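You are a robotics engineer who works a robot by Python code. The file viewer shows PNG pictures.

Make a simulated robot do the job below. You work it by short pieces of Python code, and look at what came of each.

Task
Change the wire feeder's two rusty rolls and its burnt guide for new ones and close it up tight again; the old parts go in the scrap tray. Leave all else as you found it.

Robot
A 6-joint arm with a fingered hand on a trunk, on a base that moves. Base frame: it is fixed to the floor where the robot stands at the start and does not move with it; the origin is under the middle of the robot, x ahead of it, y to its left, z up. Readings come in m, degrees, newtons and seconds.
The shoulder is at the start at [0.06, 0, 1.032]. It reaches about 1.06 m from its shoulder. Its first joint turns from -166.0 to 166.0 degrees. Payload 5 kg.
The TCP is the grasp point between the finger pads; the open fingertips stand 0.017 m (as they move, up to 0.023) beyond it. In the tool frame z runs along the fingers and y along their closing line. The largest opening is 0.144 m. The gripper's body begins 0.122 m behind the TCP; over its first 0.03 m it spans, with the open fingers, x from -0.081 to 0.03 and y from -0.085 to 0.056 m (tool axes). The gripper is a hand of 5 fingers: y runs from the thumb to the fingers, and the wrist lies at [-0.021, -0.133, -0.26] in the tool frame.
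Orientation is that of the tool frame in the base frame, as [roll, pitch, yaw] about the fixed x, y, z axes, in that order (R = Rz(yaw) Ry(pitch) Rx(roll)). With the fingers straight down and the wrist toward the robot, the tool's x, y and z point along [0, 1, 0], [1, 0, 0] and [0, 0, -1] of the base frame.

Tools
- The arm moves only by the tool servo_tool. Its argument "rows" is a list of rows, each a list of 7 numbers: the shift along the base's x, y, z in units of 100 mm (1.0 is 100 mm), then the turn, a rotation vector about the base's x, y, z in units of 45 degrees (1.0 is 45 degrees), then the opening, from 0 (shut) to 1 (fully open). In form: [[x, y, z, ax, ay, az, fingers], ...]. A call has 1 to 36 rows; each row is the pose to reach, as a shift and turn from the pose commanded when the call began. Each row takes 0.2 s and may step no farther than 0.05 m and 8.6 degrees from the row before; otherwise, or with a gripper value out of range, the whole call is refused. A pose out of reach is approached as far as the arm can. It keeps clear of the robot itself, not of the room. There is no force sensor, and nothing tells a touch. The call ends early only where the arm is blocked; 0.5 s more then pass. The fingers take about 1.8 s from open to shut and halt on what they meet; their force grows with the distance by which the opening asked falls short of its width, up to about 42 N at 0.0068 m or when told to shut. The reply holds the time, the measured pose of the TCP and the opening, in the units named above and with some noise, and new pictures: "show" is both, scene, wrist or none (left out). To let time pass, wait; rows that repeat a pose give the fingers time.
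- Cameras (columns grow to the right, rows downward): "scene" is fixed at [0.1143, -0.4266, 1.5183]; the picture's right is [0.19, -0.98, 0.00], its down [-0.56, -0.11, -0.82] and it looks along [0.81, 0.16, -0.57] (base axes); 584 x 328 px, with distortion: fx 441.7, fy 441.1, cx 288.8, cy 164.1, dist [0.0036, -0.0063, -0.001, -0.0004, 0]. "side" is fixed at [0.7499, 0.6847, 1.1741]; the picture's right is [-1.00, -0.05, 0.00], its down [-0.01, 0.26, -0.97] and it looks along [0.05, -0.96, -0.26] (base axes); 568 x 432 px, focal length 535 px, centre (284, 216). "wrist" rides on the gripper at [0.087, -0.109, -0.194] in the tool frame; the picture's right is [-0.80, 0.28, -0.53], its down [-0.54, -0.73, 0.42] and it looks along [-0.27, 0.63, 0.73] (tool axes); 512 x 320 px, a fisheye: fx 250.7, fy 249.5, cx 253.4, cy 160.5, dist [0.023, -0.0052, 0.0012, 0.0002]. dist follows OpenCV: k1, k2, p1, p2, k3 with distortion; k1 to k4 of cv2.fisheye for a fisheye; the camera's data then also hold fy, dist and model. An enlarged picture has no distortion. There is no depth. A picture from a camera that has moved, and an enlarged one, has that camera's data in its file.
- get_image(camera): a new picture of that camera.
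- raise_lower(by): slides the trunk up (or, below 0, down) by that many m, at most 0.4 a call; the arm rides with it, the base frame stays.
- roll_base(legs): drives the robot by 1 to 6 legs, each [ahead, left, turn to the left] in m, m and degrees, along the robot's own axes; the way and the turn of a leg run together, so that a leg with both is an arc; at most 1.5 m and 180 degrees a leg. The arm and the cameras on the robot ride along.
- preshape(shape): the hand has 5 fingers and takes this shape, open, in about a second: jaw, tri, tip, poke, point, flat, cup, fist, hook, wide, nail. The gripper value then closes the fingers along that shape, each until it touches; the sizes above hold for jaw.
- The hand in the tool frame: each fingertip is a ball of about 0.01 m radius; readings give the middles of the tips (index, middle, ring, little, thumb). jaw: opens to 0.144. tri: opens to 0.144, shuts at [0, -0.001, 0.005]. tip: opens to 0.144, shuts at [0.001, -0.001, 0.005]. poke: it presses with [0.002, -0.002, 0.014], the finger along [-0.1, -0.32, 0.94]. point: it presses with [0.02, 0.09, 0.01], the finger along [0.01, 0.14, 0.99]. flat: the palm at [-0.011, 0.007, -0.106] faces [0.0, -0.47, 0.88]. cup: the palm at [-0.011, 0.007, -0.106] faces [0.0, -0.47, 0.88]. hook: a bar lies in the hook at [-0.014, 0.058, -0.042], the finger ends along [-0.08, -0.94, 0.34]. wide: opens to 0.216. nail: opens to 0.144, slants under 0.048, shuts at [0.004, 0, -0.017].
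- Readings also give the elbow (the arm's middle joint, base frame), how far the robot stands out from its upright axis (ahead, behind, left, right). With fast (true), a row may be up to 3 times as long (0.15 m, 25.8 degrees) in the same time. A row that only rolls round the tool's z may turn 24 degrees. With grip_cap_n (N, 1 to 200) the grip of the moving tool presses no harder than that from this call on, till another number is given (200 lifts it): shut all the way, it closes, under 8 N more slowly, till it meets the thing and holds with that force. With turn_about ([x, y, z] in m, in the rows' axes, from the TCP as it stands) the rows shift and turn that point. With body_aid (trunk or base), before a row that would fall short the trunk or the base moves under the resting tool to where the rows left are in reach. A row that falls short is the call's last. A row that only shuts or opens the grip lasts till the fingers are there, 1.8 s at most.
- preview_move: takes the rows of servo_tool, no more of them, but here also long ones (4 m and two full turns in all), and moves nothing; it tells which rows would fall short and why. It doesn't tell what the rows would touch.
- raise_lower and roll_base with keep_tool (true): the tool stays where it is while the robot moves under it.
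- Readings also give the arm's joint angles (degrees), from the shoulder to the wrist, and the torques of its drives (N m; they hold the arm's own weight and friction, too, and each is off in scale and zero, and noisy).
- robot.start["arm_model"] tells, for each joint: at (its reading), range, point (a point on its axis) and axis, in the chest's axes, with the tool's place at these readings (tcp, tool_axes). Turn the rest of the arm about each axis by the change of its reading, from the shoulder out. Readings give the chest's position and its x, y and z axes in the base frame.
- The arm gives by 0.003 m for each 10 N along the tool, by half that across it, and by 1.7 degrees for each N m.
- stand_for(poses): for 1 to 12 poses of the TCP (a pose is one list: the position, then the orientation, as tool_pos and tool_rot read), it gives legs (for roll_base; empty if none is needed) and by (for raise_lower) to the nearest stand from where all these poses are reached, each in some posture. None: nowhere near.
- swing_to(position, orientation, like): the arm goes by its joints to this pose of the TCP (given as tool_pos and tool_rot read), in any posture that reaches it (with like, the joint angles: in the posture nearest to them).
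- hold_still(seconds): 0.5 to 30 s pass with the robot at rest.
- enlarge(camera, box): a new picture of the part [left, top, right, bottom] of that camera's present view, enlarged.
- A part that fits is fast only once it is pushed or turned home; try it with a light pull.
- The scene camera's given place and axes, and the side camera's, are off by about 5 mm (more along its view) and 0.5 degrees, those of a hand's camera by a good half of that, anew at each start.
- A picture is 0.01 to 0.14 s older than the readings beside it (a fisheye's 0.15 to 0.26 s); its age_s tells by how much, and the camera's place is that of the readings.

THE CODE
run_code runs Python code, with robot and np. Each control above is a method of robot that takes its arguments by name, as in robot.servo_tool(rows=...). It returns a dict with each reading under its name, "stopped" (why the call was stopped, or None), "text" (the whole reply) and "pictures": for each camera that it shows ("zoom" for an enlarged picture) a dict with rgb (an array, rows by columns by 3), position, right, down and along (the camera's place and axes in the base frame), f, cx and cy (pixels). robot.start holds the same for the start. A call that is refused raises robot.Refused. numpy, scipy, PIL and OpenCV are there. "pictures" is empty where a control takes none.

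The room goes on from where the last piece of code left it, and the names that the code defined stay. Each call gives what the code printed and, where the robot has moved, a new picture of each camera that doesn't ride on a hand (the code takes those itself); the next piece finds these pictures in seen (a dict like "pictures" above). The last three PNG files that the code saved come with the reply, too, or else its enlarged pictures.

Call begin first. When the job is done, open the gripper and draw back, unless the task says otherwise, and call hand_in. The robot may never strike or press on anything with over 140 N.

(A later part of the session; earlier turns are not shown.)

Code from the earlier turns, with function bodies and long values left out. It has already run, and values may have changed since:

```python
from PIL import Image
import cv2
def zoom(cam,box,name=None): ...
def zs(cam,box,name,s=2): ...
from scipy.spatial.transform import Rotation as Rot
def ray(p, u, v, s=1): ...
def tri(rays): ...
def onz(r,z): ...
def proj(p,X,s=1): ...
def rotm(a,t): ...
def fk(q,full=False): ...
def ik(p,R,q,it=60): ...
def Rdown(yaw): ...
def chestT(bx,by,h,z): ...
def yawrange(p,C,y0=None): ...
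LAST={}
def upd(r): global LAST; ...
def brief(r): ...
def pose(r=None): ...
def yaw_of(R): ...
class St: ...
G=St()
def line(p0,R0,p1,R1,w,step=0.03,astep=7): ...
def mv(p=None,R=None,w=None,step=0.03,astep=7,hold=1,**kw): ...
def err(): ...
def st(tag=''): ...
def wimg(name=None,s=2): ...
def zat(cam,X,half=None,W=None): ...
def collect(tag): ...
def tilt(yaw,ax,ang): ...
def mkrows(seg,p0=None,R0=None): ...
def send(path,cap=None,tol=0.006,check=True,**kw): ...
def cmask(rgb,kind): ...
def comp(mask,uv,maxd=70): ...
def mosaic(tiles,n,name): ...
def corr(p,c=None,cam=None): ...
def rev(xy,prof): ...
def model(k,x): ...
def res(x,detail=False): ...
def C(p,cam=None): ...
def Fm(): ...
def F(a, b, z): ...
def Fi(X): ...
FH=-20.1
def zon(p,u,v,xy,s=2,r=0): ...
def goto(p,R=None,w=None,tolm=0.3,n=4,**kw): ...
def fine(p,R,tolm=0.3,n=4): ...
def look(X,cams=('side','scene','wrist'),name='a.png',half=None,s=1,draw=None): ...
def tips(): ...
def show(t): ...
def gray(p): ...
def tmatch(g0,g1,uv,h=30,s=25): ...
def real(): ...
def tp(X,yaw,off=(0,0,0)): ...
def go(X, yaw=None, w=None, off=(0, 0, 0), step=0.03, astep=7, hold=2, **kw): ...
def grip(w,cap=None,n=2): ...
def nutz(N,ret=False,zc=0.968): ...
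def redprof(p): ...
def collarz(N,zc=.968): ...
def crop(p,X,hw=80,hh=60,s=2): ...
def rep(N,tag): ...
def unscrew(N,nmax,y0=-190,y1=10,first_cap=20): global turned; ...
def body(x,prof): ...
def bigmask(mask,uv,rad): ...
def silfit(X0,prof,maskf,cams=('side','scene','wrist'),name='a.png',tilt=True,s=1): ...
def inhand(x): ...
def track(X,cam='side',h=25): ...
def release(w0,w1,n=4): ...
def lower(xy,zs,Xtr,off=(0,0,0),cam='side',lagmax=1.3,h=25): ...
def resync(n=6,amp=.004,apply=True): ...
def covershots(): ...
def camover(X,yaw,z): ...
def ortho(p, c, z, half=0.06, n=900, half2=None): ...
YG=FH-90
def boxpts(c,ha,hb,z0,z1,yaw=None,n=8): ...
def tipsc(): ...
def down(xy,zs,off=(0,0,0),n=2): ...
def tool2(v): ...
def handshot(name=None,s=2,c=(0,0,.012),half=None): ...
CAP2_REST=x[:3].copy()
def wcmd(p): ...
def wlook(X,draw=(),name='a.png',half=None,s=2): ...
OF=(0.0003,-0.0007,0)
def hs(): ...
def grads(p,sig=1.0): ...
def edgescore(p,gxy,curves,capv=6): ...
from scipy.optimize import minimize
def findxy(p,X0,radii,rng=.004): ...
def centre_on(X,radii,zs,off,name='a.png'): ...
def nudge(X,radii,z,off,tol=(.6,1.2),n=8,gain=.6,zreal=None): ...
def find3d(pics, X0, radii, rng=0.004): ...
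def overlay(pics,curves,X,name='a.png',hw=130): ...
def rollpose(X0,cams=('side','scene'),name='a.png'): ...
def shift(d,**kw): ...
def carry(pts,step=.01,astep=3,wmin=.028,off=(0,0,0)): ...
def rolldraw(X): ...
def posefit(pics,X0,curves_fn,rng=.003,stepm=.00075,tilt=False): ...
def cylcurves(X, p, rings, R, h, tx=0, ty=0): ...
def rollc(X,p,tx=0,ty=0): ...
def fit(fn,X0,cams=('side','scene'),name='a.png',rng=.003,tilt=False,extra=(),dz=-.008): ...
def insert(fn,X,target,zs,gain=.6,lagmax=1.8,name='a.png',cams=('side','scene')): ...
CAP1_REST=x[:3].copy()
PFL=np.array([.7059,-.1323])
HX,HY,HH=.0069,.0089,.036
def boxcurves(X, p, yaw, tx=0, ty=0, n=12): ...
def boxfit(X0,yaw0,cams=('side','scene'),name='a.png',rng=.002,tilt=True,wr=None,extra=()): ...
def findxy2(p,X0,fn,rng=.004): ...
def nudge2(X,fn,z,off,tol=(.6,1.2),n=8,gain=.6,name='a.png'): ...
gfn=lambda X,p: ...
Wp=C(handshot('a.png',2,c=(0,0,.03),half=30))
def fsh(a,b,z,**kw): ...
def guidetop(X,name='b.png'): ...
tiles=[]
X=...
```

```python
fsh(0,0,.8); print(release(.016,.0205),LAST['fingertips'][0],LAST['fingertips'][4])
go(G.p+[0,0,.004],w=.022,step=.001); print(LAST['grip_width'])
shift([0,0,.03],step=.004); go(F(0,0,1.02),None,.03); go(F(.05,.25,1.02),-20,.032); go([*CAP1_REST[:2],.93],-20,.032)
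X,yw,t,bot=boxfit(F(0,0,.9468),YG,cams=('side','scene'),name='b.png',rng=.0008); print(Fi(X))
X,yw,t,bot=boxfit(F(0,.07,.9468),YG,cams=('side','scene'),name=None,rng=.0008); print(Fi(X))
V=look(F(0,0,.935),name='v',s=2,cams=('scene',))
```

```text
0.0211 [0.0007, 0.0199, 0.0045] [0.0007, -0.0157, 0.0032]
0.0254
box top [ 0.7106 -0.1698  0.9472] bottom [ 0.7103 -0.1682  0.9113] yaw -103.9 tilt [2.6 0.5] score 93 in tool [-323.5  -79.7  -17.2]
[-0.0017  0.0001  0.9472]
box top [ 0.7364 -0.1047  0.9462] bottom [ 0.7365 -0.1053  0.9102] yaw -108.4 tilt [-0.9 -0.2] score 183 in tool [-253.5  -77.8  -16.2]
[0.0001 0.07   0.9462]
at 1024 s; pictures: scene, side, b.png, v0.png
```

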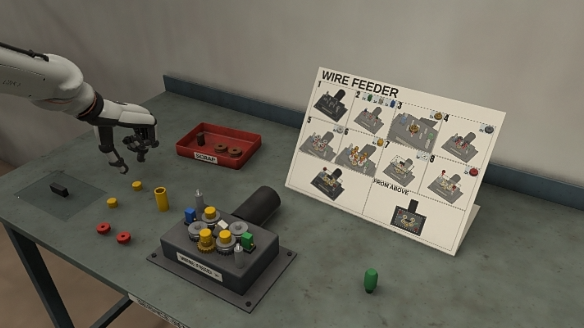

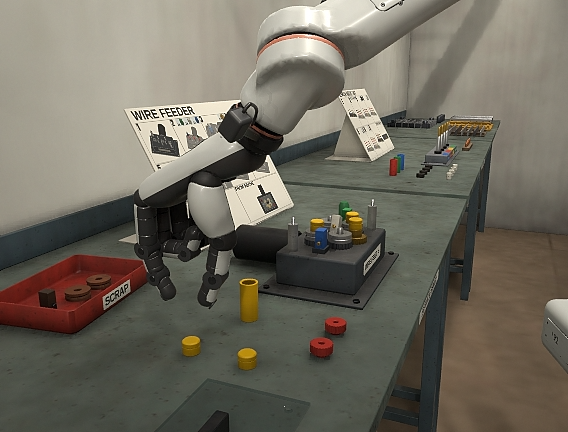

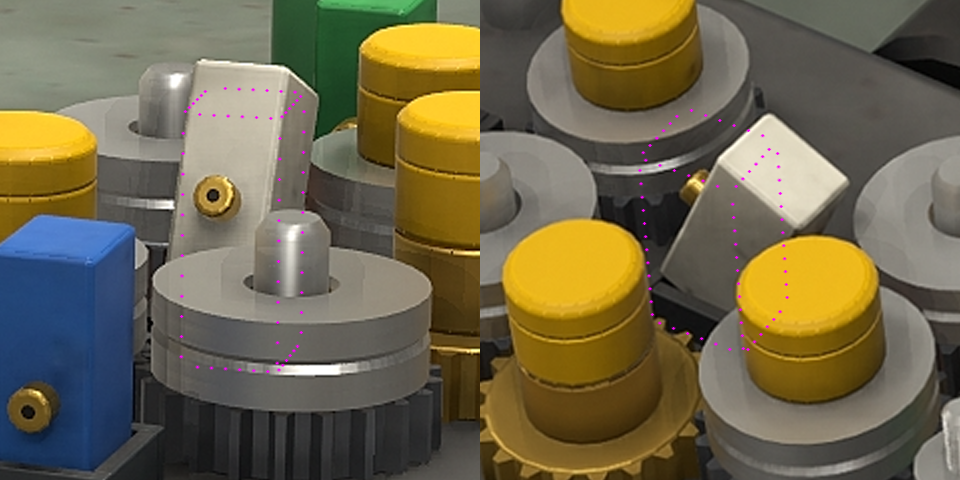

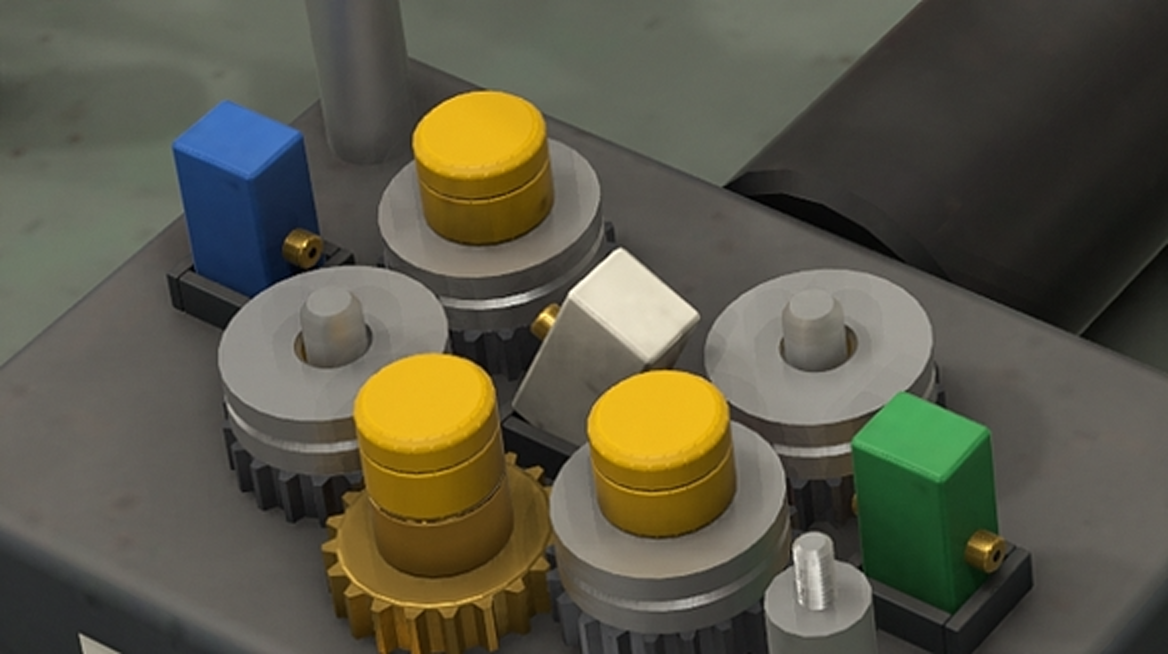

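```python
go([*CAP1_REST[:2],1.03],-20,.03,hold=0)
go(camover(F(0.0,0.0,0),-110,1.03)+np.r_[Fm()@[.05,.07],0],-110); upd(robot.hold_still(seconds=.5)); st()
def boxfit2(X0,yaw0,t0,cams,name='a.png',pics=None):
    X0=np.array(X0,float); pics=pics or [C(zat(c,F(0,-.005,.935))) for c in cams]
    X,_,_=posefit(pics,X0,lambda X,p:boxcurves(X,p,yaw0,*t0),.003,stepm=.001)
    gs=[grads(p,1.2) for p in pics]
    def f(d): return -sum(edgescore(p,g,boxcurves(X+d[:3]/1000,p,yaw0+d[3],*(np.array(t0)+d[4:])),capv=4) for p,g in zip(pics,gs))
    best=None; rs=np.random.RandomState(0)
    for k in range(14):
        x0=rs.randn(6)*[.5,.5,.5,3,3,3]*(k>0)
        o=minimize(f,x0,method='Nelder-Mead',options=dict(xatol=.02,fatol=.02,maxfev=700,initial_simplex=x0+np.vstack([np.zeros(6),np.diag([.4]*3+[2,2,2])])))
        if best is None or o.fun<best.fun: best=o
    d=best.x; X=X+d[:3]/1000; yaw=yaw0+d[3]; t=np.array(t0)+d[4:]
    ims=[]
    for p in pics:
        im=cv2.resize(p['rgb'],None,fx=2,fy=2,interpolation=cv2.INTER_CUBIC)
        for D in [c[::2] for c in boxcurves(X,p,yaw,*t)]:
            for u,v in proj(p,D,2): cv2.circle(im,(int(u*16),int(v*16)),14,(255,0,255),-1,cv2.LINE_AA,4)
        u,v=proj(p,F(0,-.005,.932),2)[0].astype(int); ims.append(np.array(Image.fromarray(im).crop((u-260,v-260,u+260,v+260))))
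    mosaic(ims,len(ims),name)
    M=Rot.from_rotvec([*t,0],degrees=True).as_matrix()@rotm(np.array([0,0,1.]),np.radians(yaw))
    print('top',(Fi(X)*1000).round(1),'yaw %.1f'%(yaw-YG),'tilt about a,b',(Fm().T@t).round(1),'score %.0f'%-best.fun)
    for z in (0,-HH): print([tuple((Fi(X+M@[sx*HY,sy*HX,z])*1000).round(1).tolist()) for sx in(-1,1) for sy in(-1,1)])
    return X,yaw,t,M
Vs=V['scene']; Dd=C(zat('side',F(0,-.005,.935)))
Xt=onz(ray(Vs,634,305,2),.947); print(Fi(Xt))
X,yw,t,M=boxfit2(Xt,YG,Fm()@[24,0],('side','scene','wrist'))
```

```text
t 1029.3 pos [ 0.6668 -0.1964  1.0279] yaw -110.0 w 0.0279 err [ 2.6 -1.8 -2.1] [-0.38  0.14  0.  ] q [13.2, -2.3, 0.0, 111.6, -66.2, 94.2, 78.8]
[ 0.0003 -0.0136  0.947 ]
top [  0.4 -13.7 947.6] yaw 0.3 tilt about a,b [26.4  1.7] score 297
[(-6.5, -5.8, 951.8), (7.3, -5.6, 951.4), (-6.5, -21.8, 943.9), (7.3, -21.6, 943.5)]
[(-7.5, 10.2, 919.6), (6.3, 10.4, 919.2), (-7.5, -5.7, 911.6), (6.2, -5.6, 911.3)]
at 1029 s; pictures: scene, side, a.png
```

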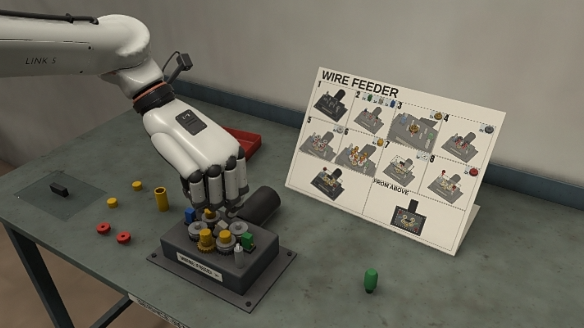

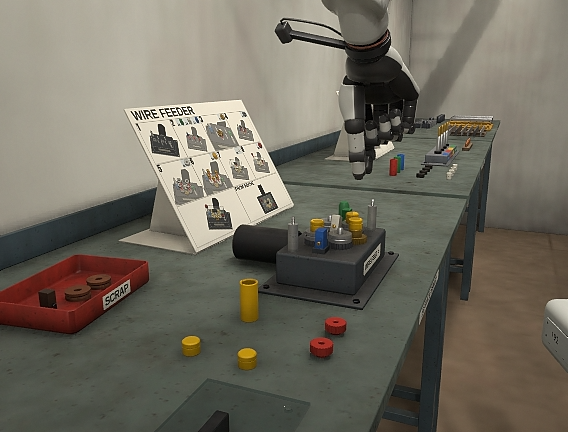

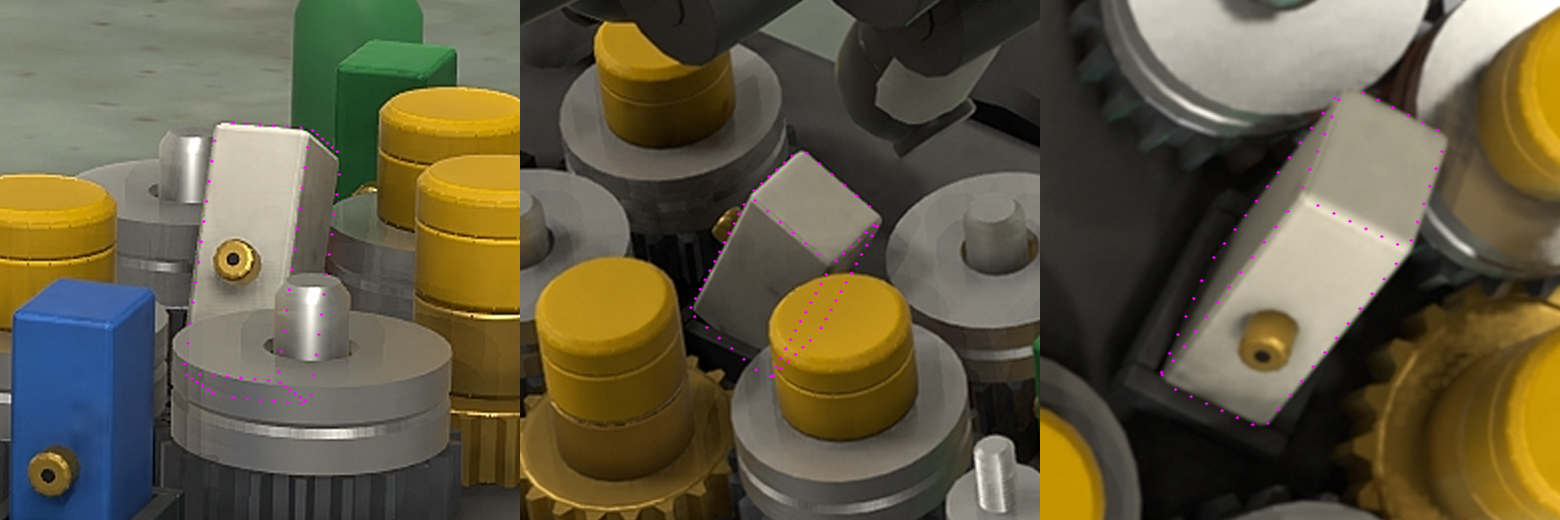

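```python
go(F(.0015,-.008,1.0),YG+1.5,.030); resync(8,.003)
go(F(.0015,-.008,.975),step=.008); upd(robot.hold_still(seconds=.5))
print(LAST['grip_width'],LAST['fingertips'][0],LAST['fingertips'][4],[(Fi(x)*1000).round(1) for x in tipsc()])
V=look(F(0,-.008,.955),name='v',s=2,draw=[tipsc()])
```

```text
resync mean [1.69 0.1  0.3 ] sd [0.61 0.88 0.59] rot [-0.31 -0.01 -0.11]
0.0279 [0.0005, 0.0251, 0.0061] [0.0, -0.0261, 0.0045] [array([  2.7, -33.1, 968.9]), array([  0.8,  18.1, 970.5])]
at 1038 s; pictures: scene, side, v0.png, v1.png, v2.png
```

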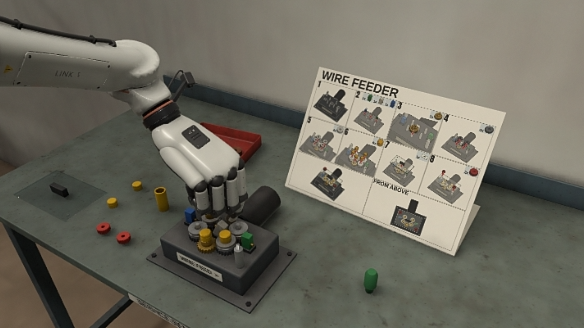

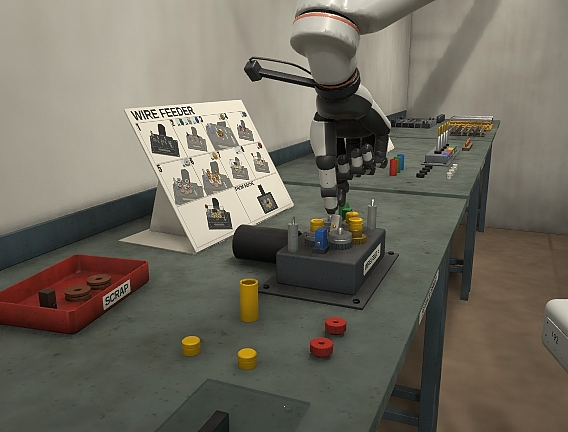

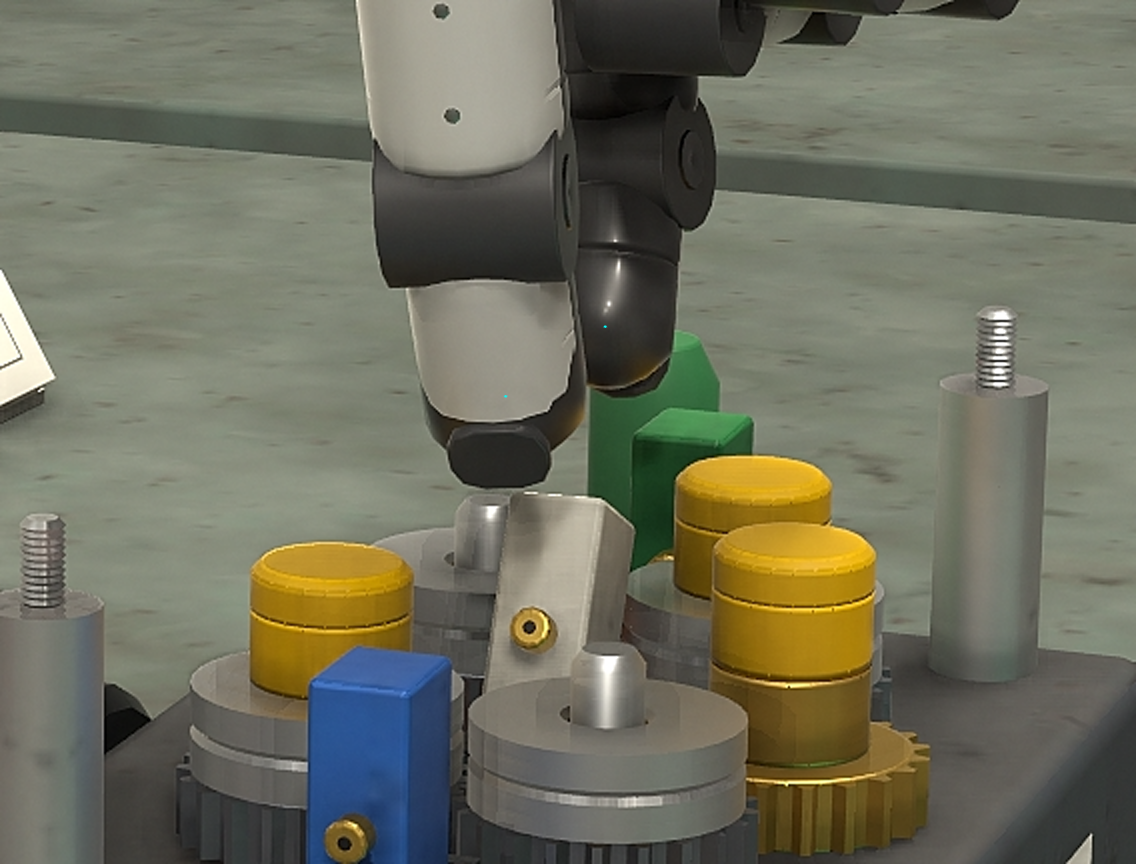

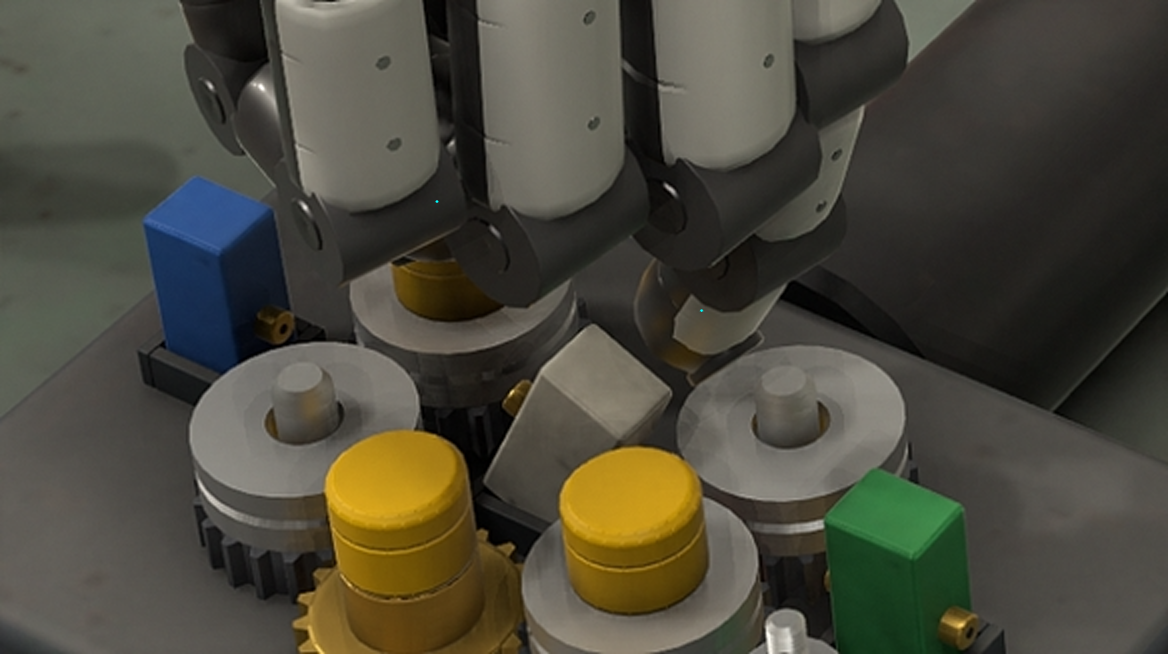

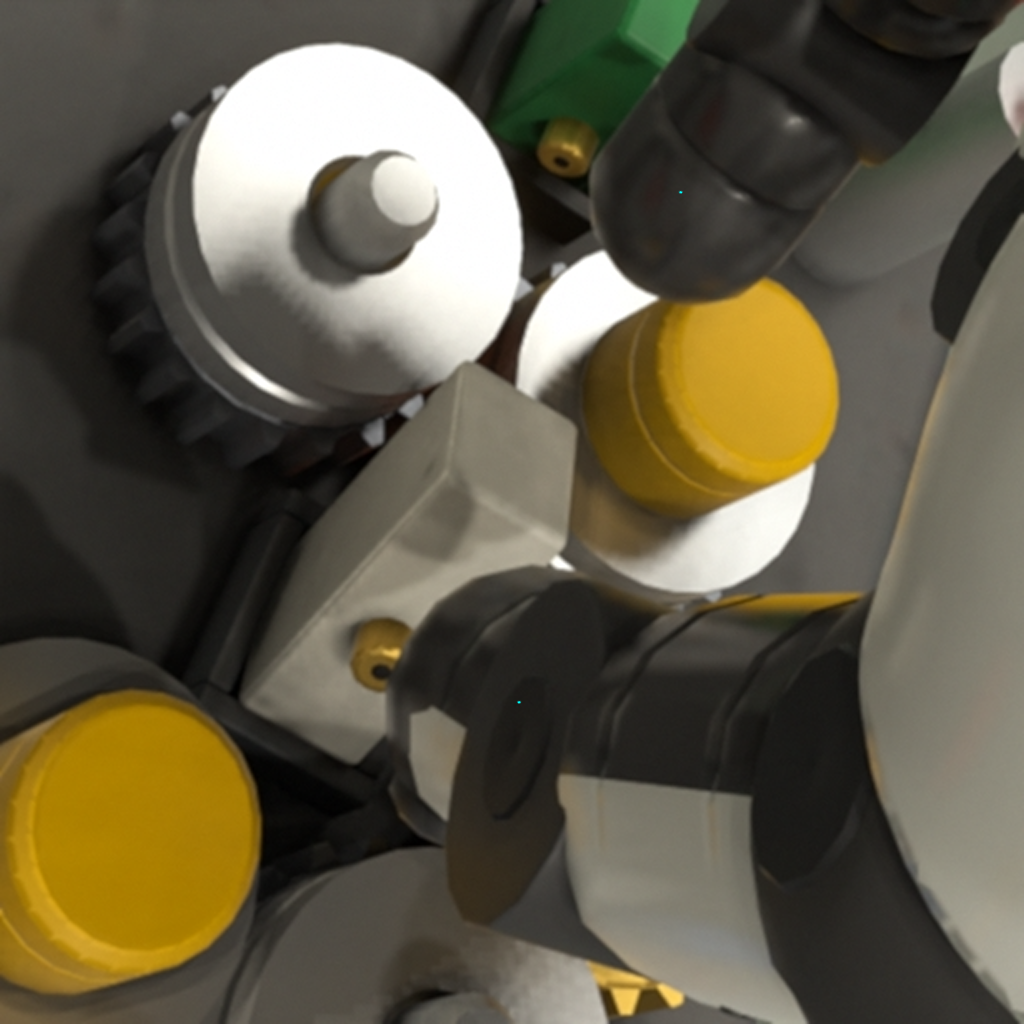

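```python
down(F(.0015,-.009,0),(.962,.956,.953,.9515))
def two(X=F(0,-.003,.938)):
    a=crop(C(zat('scene',X)),X,128,128,2); b=zat('wrist',X,half=36)['rgb']; return np.vstack([a[56:456,56:456],b[56:456,56:456]])
tiles=[two()]
for b,a in ((-6,1.3),(-3,1.0),(0,.7)):
    go(F(a/1000,b/1000,.9515),step=.001,w=.030); tiles.append(two()); print(b,LAST['grip_width'],LAST['fingertips'][0],LAST['fingertips'][4],LAST['joint torques'][:4])
mosaic(tiles,4,'a.png')
```

```text
0.9620 err [ 1.3 -0.2 -1.1] w 0.0279 tq [-0.98, -18.67, 1.82, -14.61, -1.98, 0.13, -0.23] [0.0005, 0.0251, 0.0061] [0.0, -0.0261, 0.0045]
0.9560 err [1.3 0.7 0.4] w 0.0279 tq [-1.13, -18.89, 2.3, -14.14, -2.0, 0.18, -0.11] [0.0005, 0.0251, 0.0061] [0.0, -0.0261, 0.0045]
0.9530 err [ 0.5  0.8 -0.7] w 0.0279 tq [-0.85, -18.72, 1.94, -14.4, -1.98, 0.05, -0.23] [0.0005, 0.0251, 0.0061] [0.0, -0.0261, 0.0045]
0.9515 err [ 0.9 -0.6 -0.2] w 0.0279 tq [-1.4, -18.39, 1.99, -14.31, -1.93, 0.2, -0.19] [0.0005, 0.0251, 0.0061] [0.0, -0.0261, 0.0045]
-6 0.0279 [0.0005, 0.0251, 0.0061] [0.0, -0.0261, 0.0045] [-0.65, -18.58, 1.54, -14.07]
-3 0.0278 [0.0005, 0.0251, 0.0061] [0.0, -0.0261, 0.0045] [-1.18, -18.21, 2.11, -14.07]
0 0.0278 [0.0005, 0.0251, 0.0061] [0.0, -0.0261, 0.0045] [-1.58, -18.98, 1.89, -14.34]
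at 1046 s; pictures: scene, side, a.png
```

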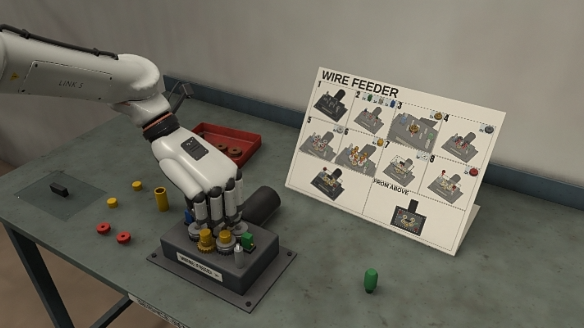

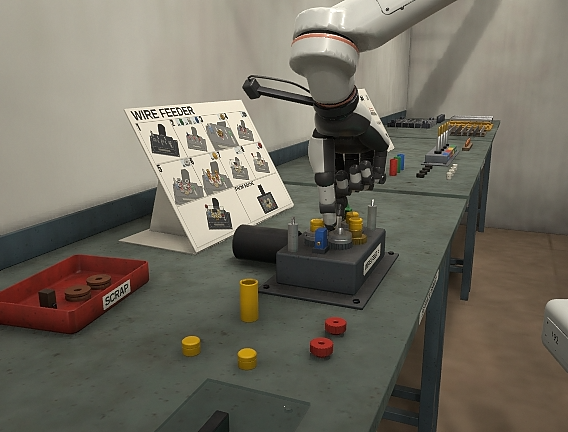

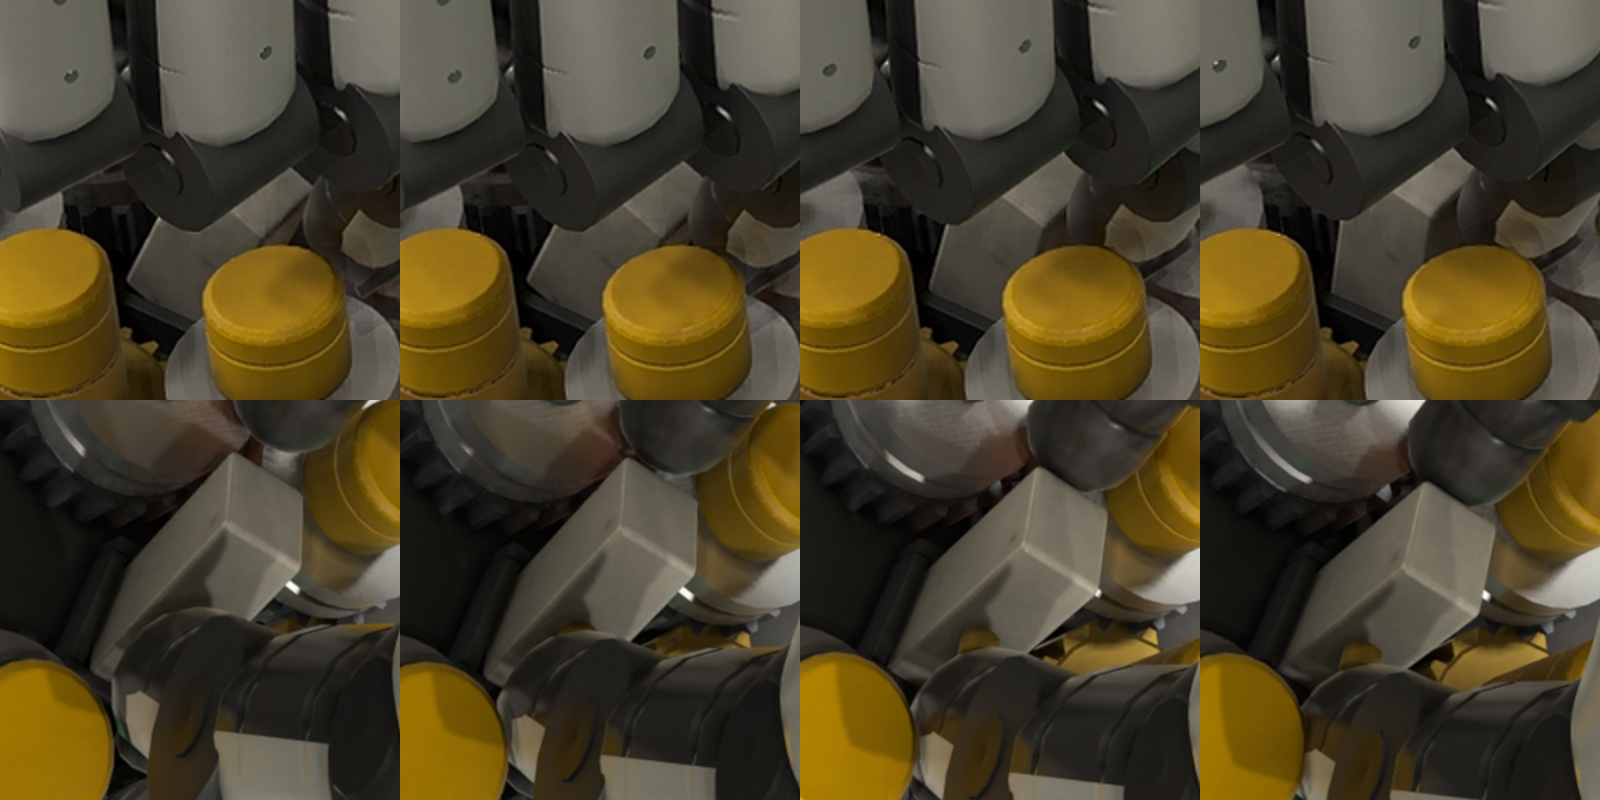

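```python
tiles=[]
for w in (.0255,.022,.0185):
    print(grip(w,cap=3,n=4),LAST['fingertips'][0],LAST['fingertips'][4],LAST['joint torques'][:4]); tiles.append(two())
mosaic(tiles,3,'a.png')
X,yw,t,M=boxfit2(F(0,-.001,.9475),YG,Fm()@[2,0],('side','scene','wrist'),name='b.png')
```

```text
0.0265 [-0.0002, 0.0217, 0.0053] [0.0003, -0.0235, 0.0043] [-1.29, -18.66, 1.8, -14.06]
0.0199 [0.0012, 0.0211, 0.0059] [0.0, -0.0223, 0.0033] [-0.73, -19.21, 1.79, -14.01]
0.017 [0.0009, 0.0185, 0.0057] [-0.0001, -0.0196, 0.0044] [-1.27, -18.63, 1.84, -13.98]
top [  0.9   0.8 947.6] yaw -1.6 tilt about a,b [ 2.3 -1.4] score 159
[(-5.8, 9.9, 947.8), (8.0, 9.5, 948.1), (-6.2, -7.9, 947.1), (7.5, -8.3, 947.4)]
[(-4.9, 11.3, 911.8), (8.9, 10.9, 912.2), (-5.3, -6.5, 911.1), (8.4, -6.9, 911.5)]
at 1049 s; pictures: scene, side, a.png, b.png
```

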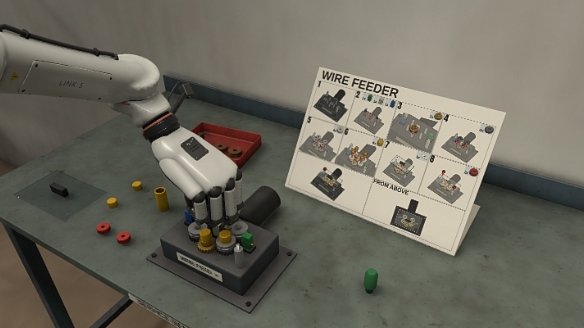

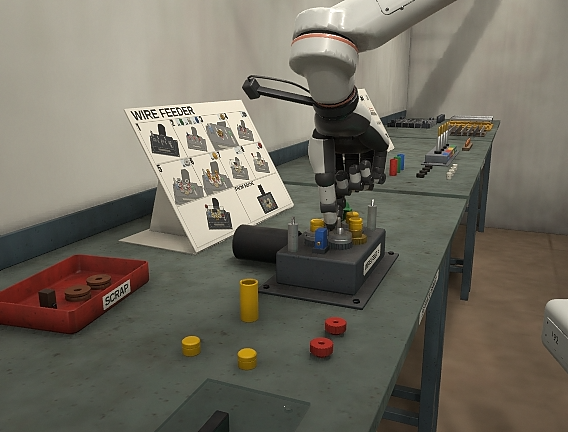

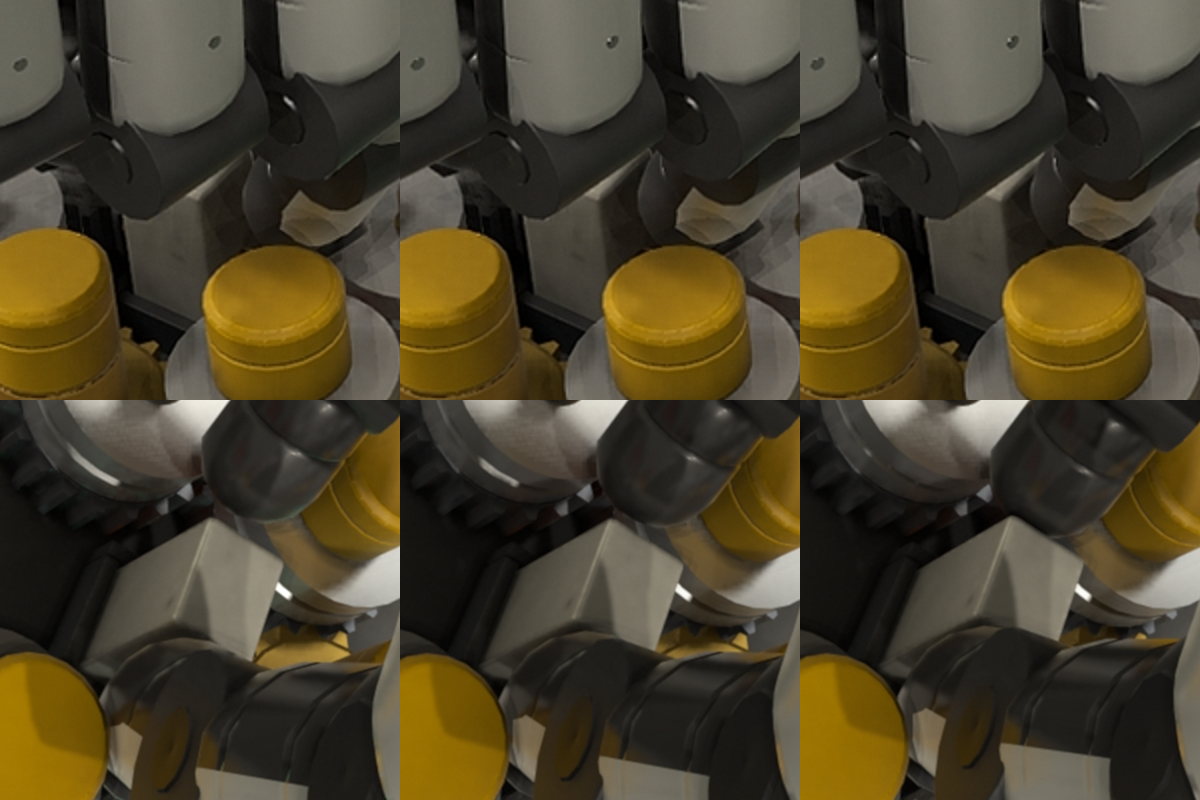

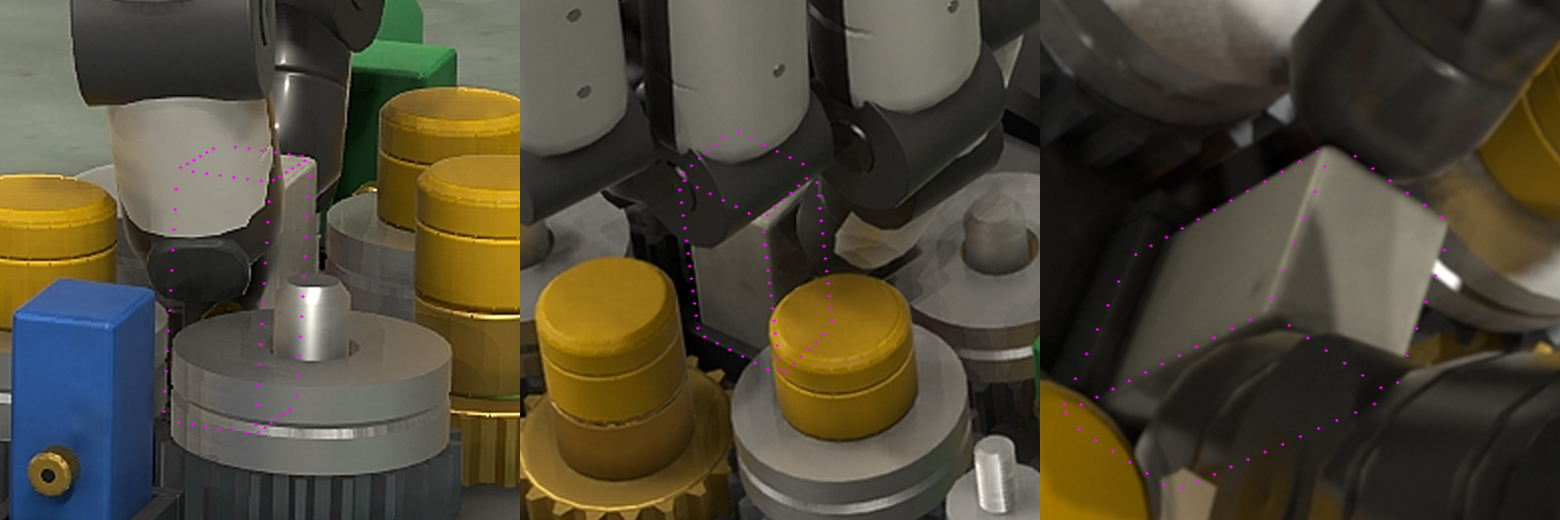

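```python
print(grip(.026,n=4),LAST['fingertips'][0],LAST['fingertips'][4])
assert LAST['fingertips'][0][1]>.021 and LAST['fingertips'][4][1]<-.022
shift([0,0,.03],step=.003); go(F(0,0,1.02),None,.03); go(F(.05,.25,1.02),-20,.032); go([*CAP1_REST[:2],.95],-20,.032)
X,yw,t,bot=boxfit(F(0,0,.9468),YG,cams=('side','scene'),name='b.png',rng=.0008); print(Fi(X))
V=look(F(0,0,.935),name='v',s=2,cams=('scene',))
```

```text
0.0227 [0.0, 0.0219, 0.0062] [0.0003, -0.0241, 0.0038]
box top [ 0.7124 -0.1709  0.9465] bottom [ 0.7108 -0.1711  0.9105] yaw -113.6 tilt [-0.3  2.6] score 172 in tool [-323.9  -77.7    3.5]
[ 0.0004 -0.0004  0.9465]
at 1059 s; pictures: scene, side, b.png, v0.png
```

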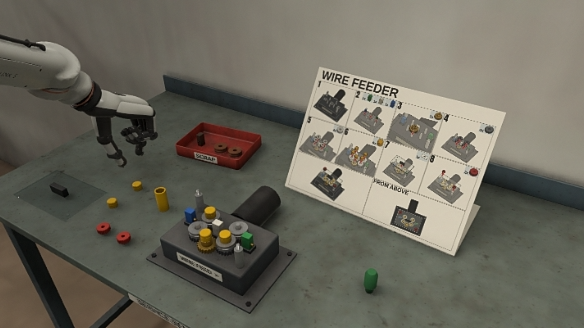

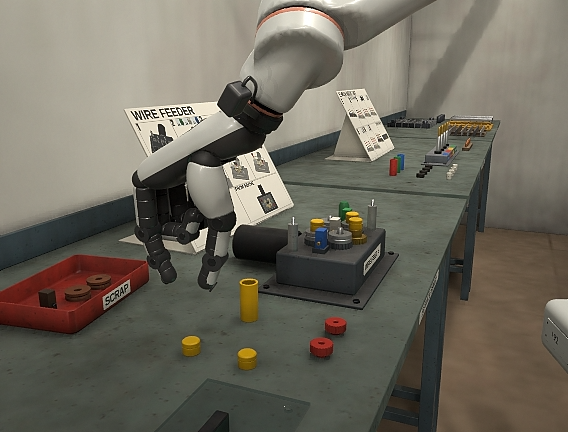

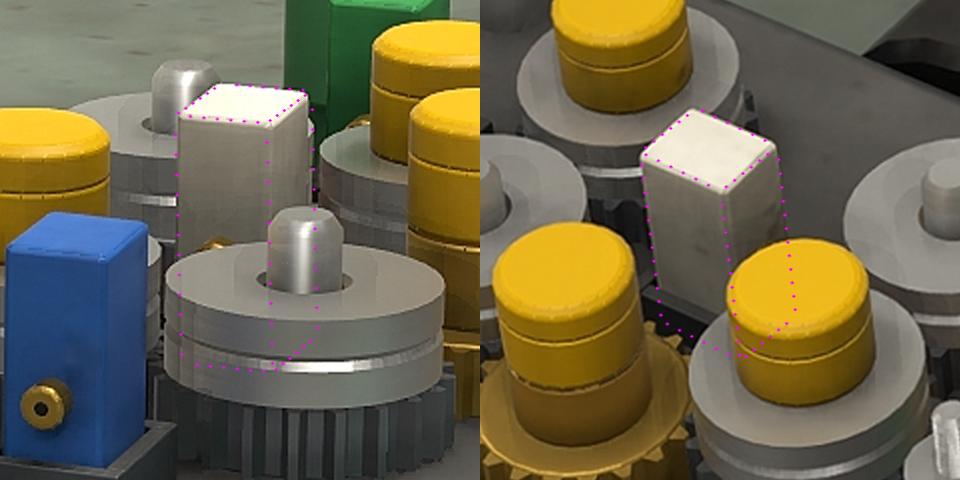

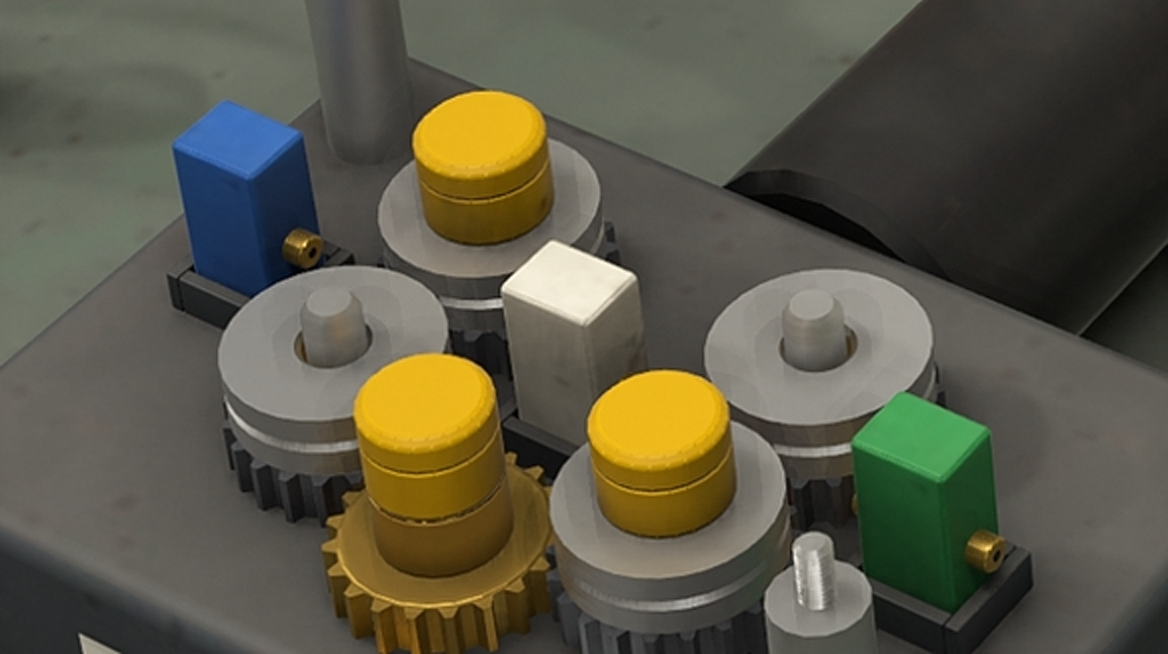

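```python
def capc(X,p,tx=0,ty=0):
    M=Rot.from_rotvec([tx,ty,0],degrees=True).as_matrix()
    v=p['position']-X; a=np.arctan2(v[1],v[0]); out=[]; el=np.arctan2(v[2],np.hypot(v[0],v[1]))
    def arc(r,dz,a0,a1): 
        t=a+np.radians(np.arange(a0,a1+1,6)); return np.stack([r*np.cos(t),r*np.sin(t),np.full(len(t),dz)],1)@M.T+X
    q=.0015
    out.append(arc(.0095+q*np.sin(el),-q+q*np.cos(el),114,246)); out.append(arc(.0108,-.0157,-84,84))
    out.append(arc(.0104,-.0005,-80,80))
    for s in(-1,1):
        t=a+s*np.pi/2; zz=np.linspace(-.002,-.0145,18); out.append(np.stack([np.full(18,.011*np.cos(t)),np.full(18,.011*np.sin(t)),zz],1)@M.T+X)
    return out
Xr=fit(capc,F(.0194,.034,.9494),rng=.0015,name='a.png'); print(Fi(Xr))
C1=fit(capc,CAP1_REST,rng=.00225,name='b.png'); C2=fit(capc,CAP2_REST,rng=.00225,name=None)
go([*C1[:2],.895],off=OF)
aim=nudge2(C1,capc,.878,OF,tol=(1,1.5),n=3,name=None)
aim=nudge2(aim,capc,.8685,OF,tol=(.6,1.2),name='c.png')
```

```text
fit [ 0.7423 -0.1454  0.9489] tilt [] score 189 in tool [-289.7  -58.3    1.1]
[0.0196 0.0339 0.9489]
fit [0.8958 0.1071 0.8666] tilt [] score 191 in tool [ 0.  -0.4 83.4]
fit [0.8246 0.1342 0.8664] tilt [] score 190 in tool [  1.2 -76.6  83.6]
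in tool err [ 3.1 -3.5] score 81 [ 0.2 -1.5  1. ]
in tool err [-0.5  0.8] score 87 [-0.   0.6  0.2]
in tool err [-0.5 -0.9] score 88 [-0.3  0.2  1.3]
at 1064 s; pictures: scene, side, a.png, b.png, c.png
```

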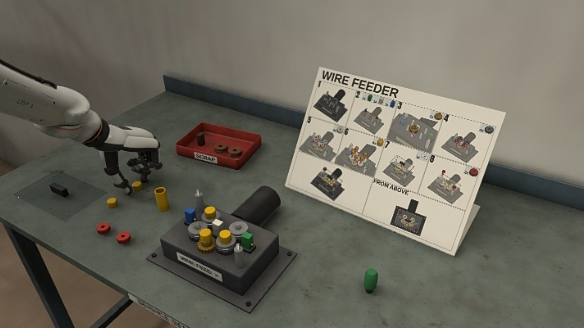

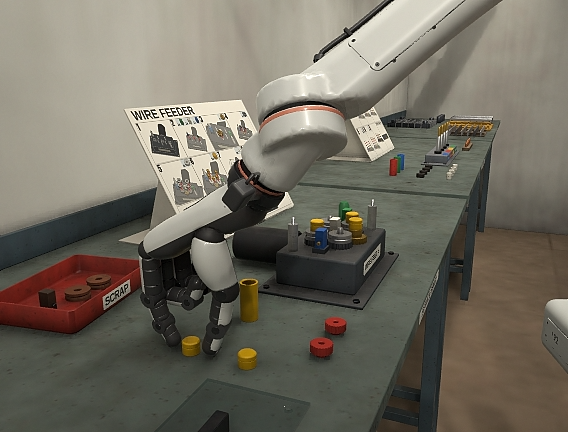

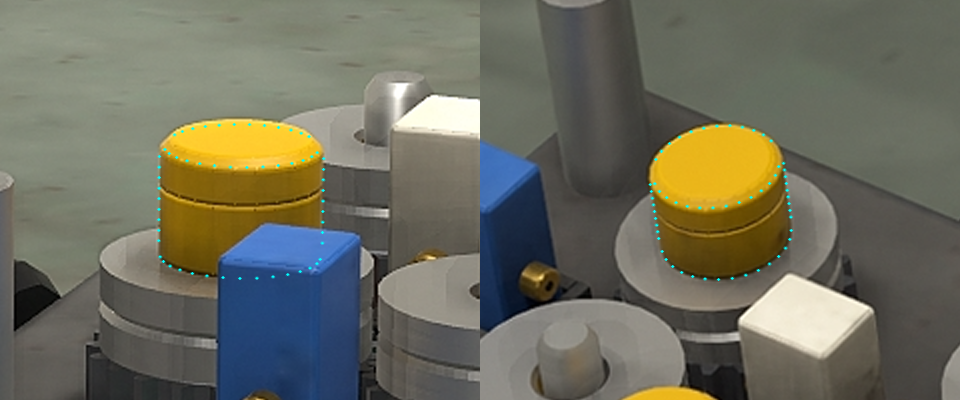

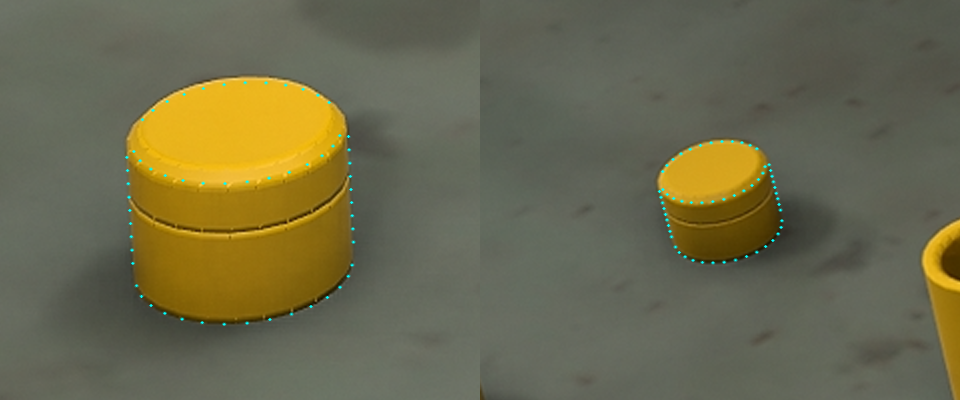

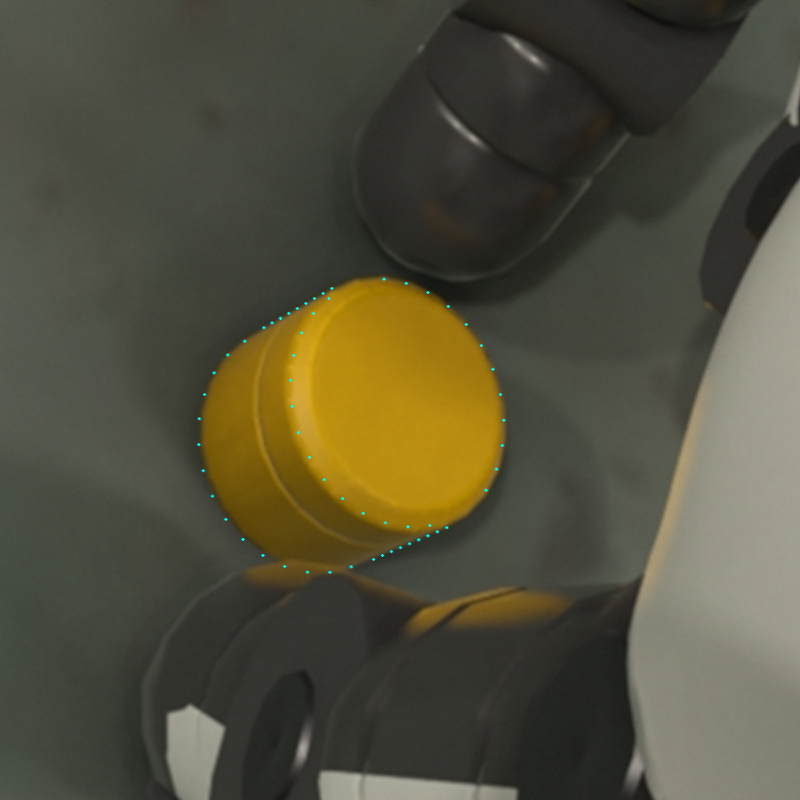

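```python
down(aim,(.867,),OF)
print(grip(0,cap=8,n=3),LAST['fingertips'][0],LAST['fingertips'][4])
shift([0,0,.008],step=.002); X=fit(capc,C1+[0,0,.007],tilt=True,name='a.png'); IH=G.R.T@(X-G.p)
YC=FH-32.5
carry([(F(.085,.325,.905),-20),(F(.13,.27,.92),-20),(F(.13,.2,.96),-30),(F(.10,.12,.995),-45),(F(.02,.05,.995),YC),([*PFL,.98],YC),([*PFL,.965],YC)],wmin=.016,off=(IH[0],IH[1],0))
upd(robot.hold_still(seconds=.5)); X=fit(capc,tool2(IH),tilt=True,name='b.png'); print((X[:2]-PFL)*1000)
```

```text
0.8670 err [ 0.4 -0.6  0.8] w 0.0321 tq [-1.27, -22.28, 1.93, -14.61, -0.59, -0.72, -0.14] [0.0005, 0.0254, 0.0063] [0.0005, -0.0279, 0.0034]
0.0154 [0.0005, 0.019, 0.0059] [0.0002, -0.0203, 0.0044]
fit [0.8958 0.1081 0.8733] tilt [-0.6  0.9] score 133 in tool [-0.6  1.1  1.7]
w 0.0161; w 0.0135; Traceback (most recent call last):
  File "code95", line 6, in <module>
    carry([(F(.085,.325,.905),-20),(F(.13,.27,.92),-20),(F(.13,.2,.96),-30),(F(.10,.12,.995),-45),(F(.02,.05,.995),YC),([*PFL,.98],YC),([*PFL,.965],YC)],wmin=.016,off=(IH[0],IH[1],0))
    ~~~~~^^^^^^^^^^^^^^^^^^^^^^^^^^^^^^^^^^^^^^^^^^^^^^^^^^^^^^^^^^^^^^^^^^^^^^^^^^^^^^^^^^^^^^^^^^^^^^^^^^^^^^^^^^^^^^^^^^^^^^^^^^^^^^^^^^^^^^^^^^^^^^^^^^^^^^^^^^^^^^^^^^^^^^^^^^^^^^
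  File "code70", line 5, in carry
    if LAST['grip_width']<wmin: raise RuntimeError('grip changed')
                                ^^^^^^^^^^^^^^^^^^^^^^^^^^^^^^^^^^
RuntimeError: grip changed
at 1071 s; pictures: scene, side, a.png
```

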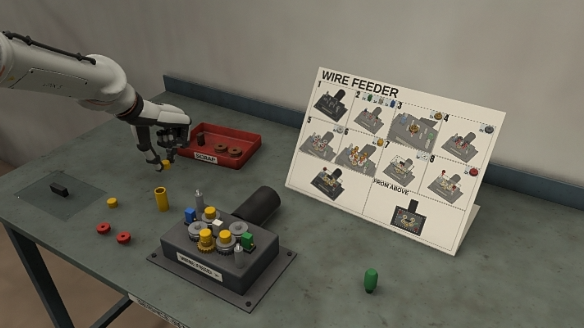

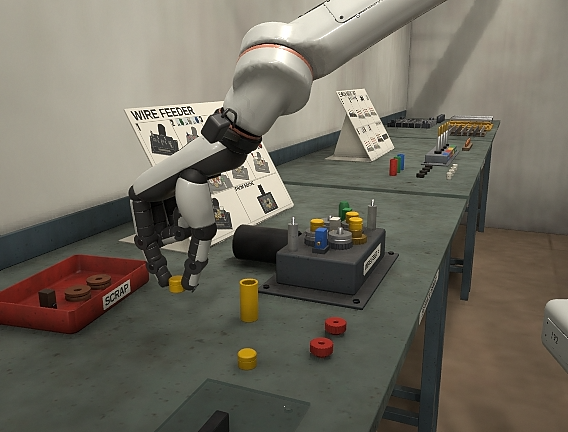

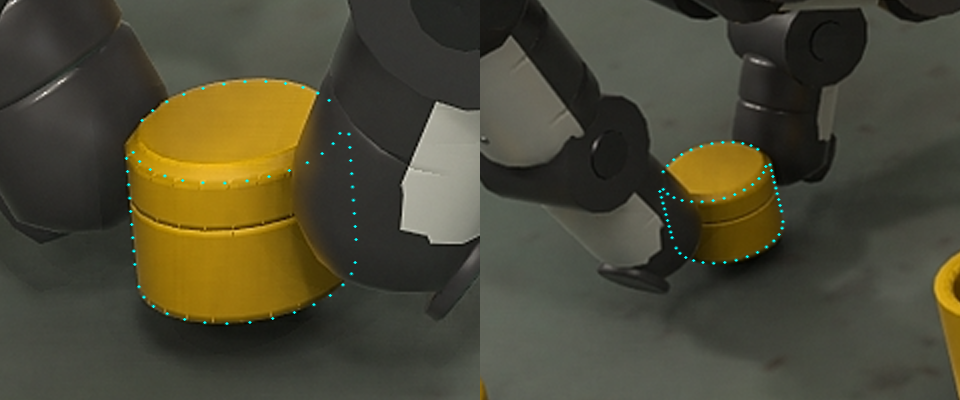

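```python
print(LAST['fingertips'][0],LAST['fingertips'][4])
X=fit(capc,tool2(IH),tilt=True,name='b.png'); handshot('a.png',2,c=(0,0,.008),half=30)
```

```text
[0.0012, 0.0184, 0.006] [0.0014, -0.0188, 0.0062]
fit [0.9264 0.0376 0.9185] tilt [-0.7 -1.3] score 142 in tool [-1.6  0.7  1.5]
at 1071 s; pictures: b.png, a.png
```

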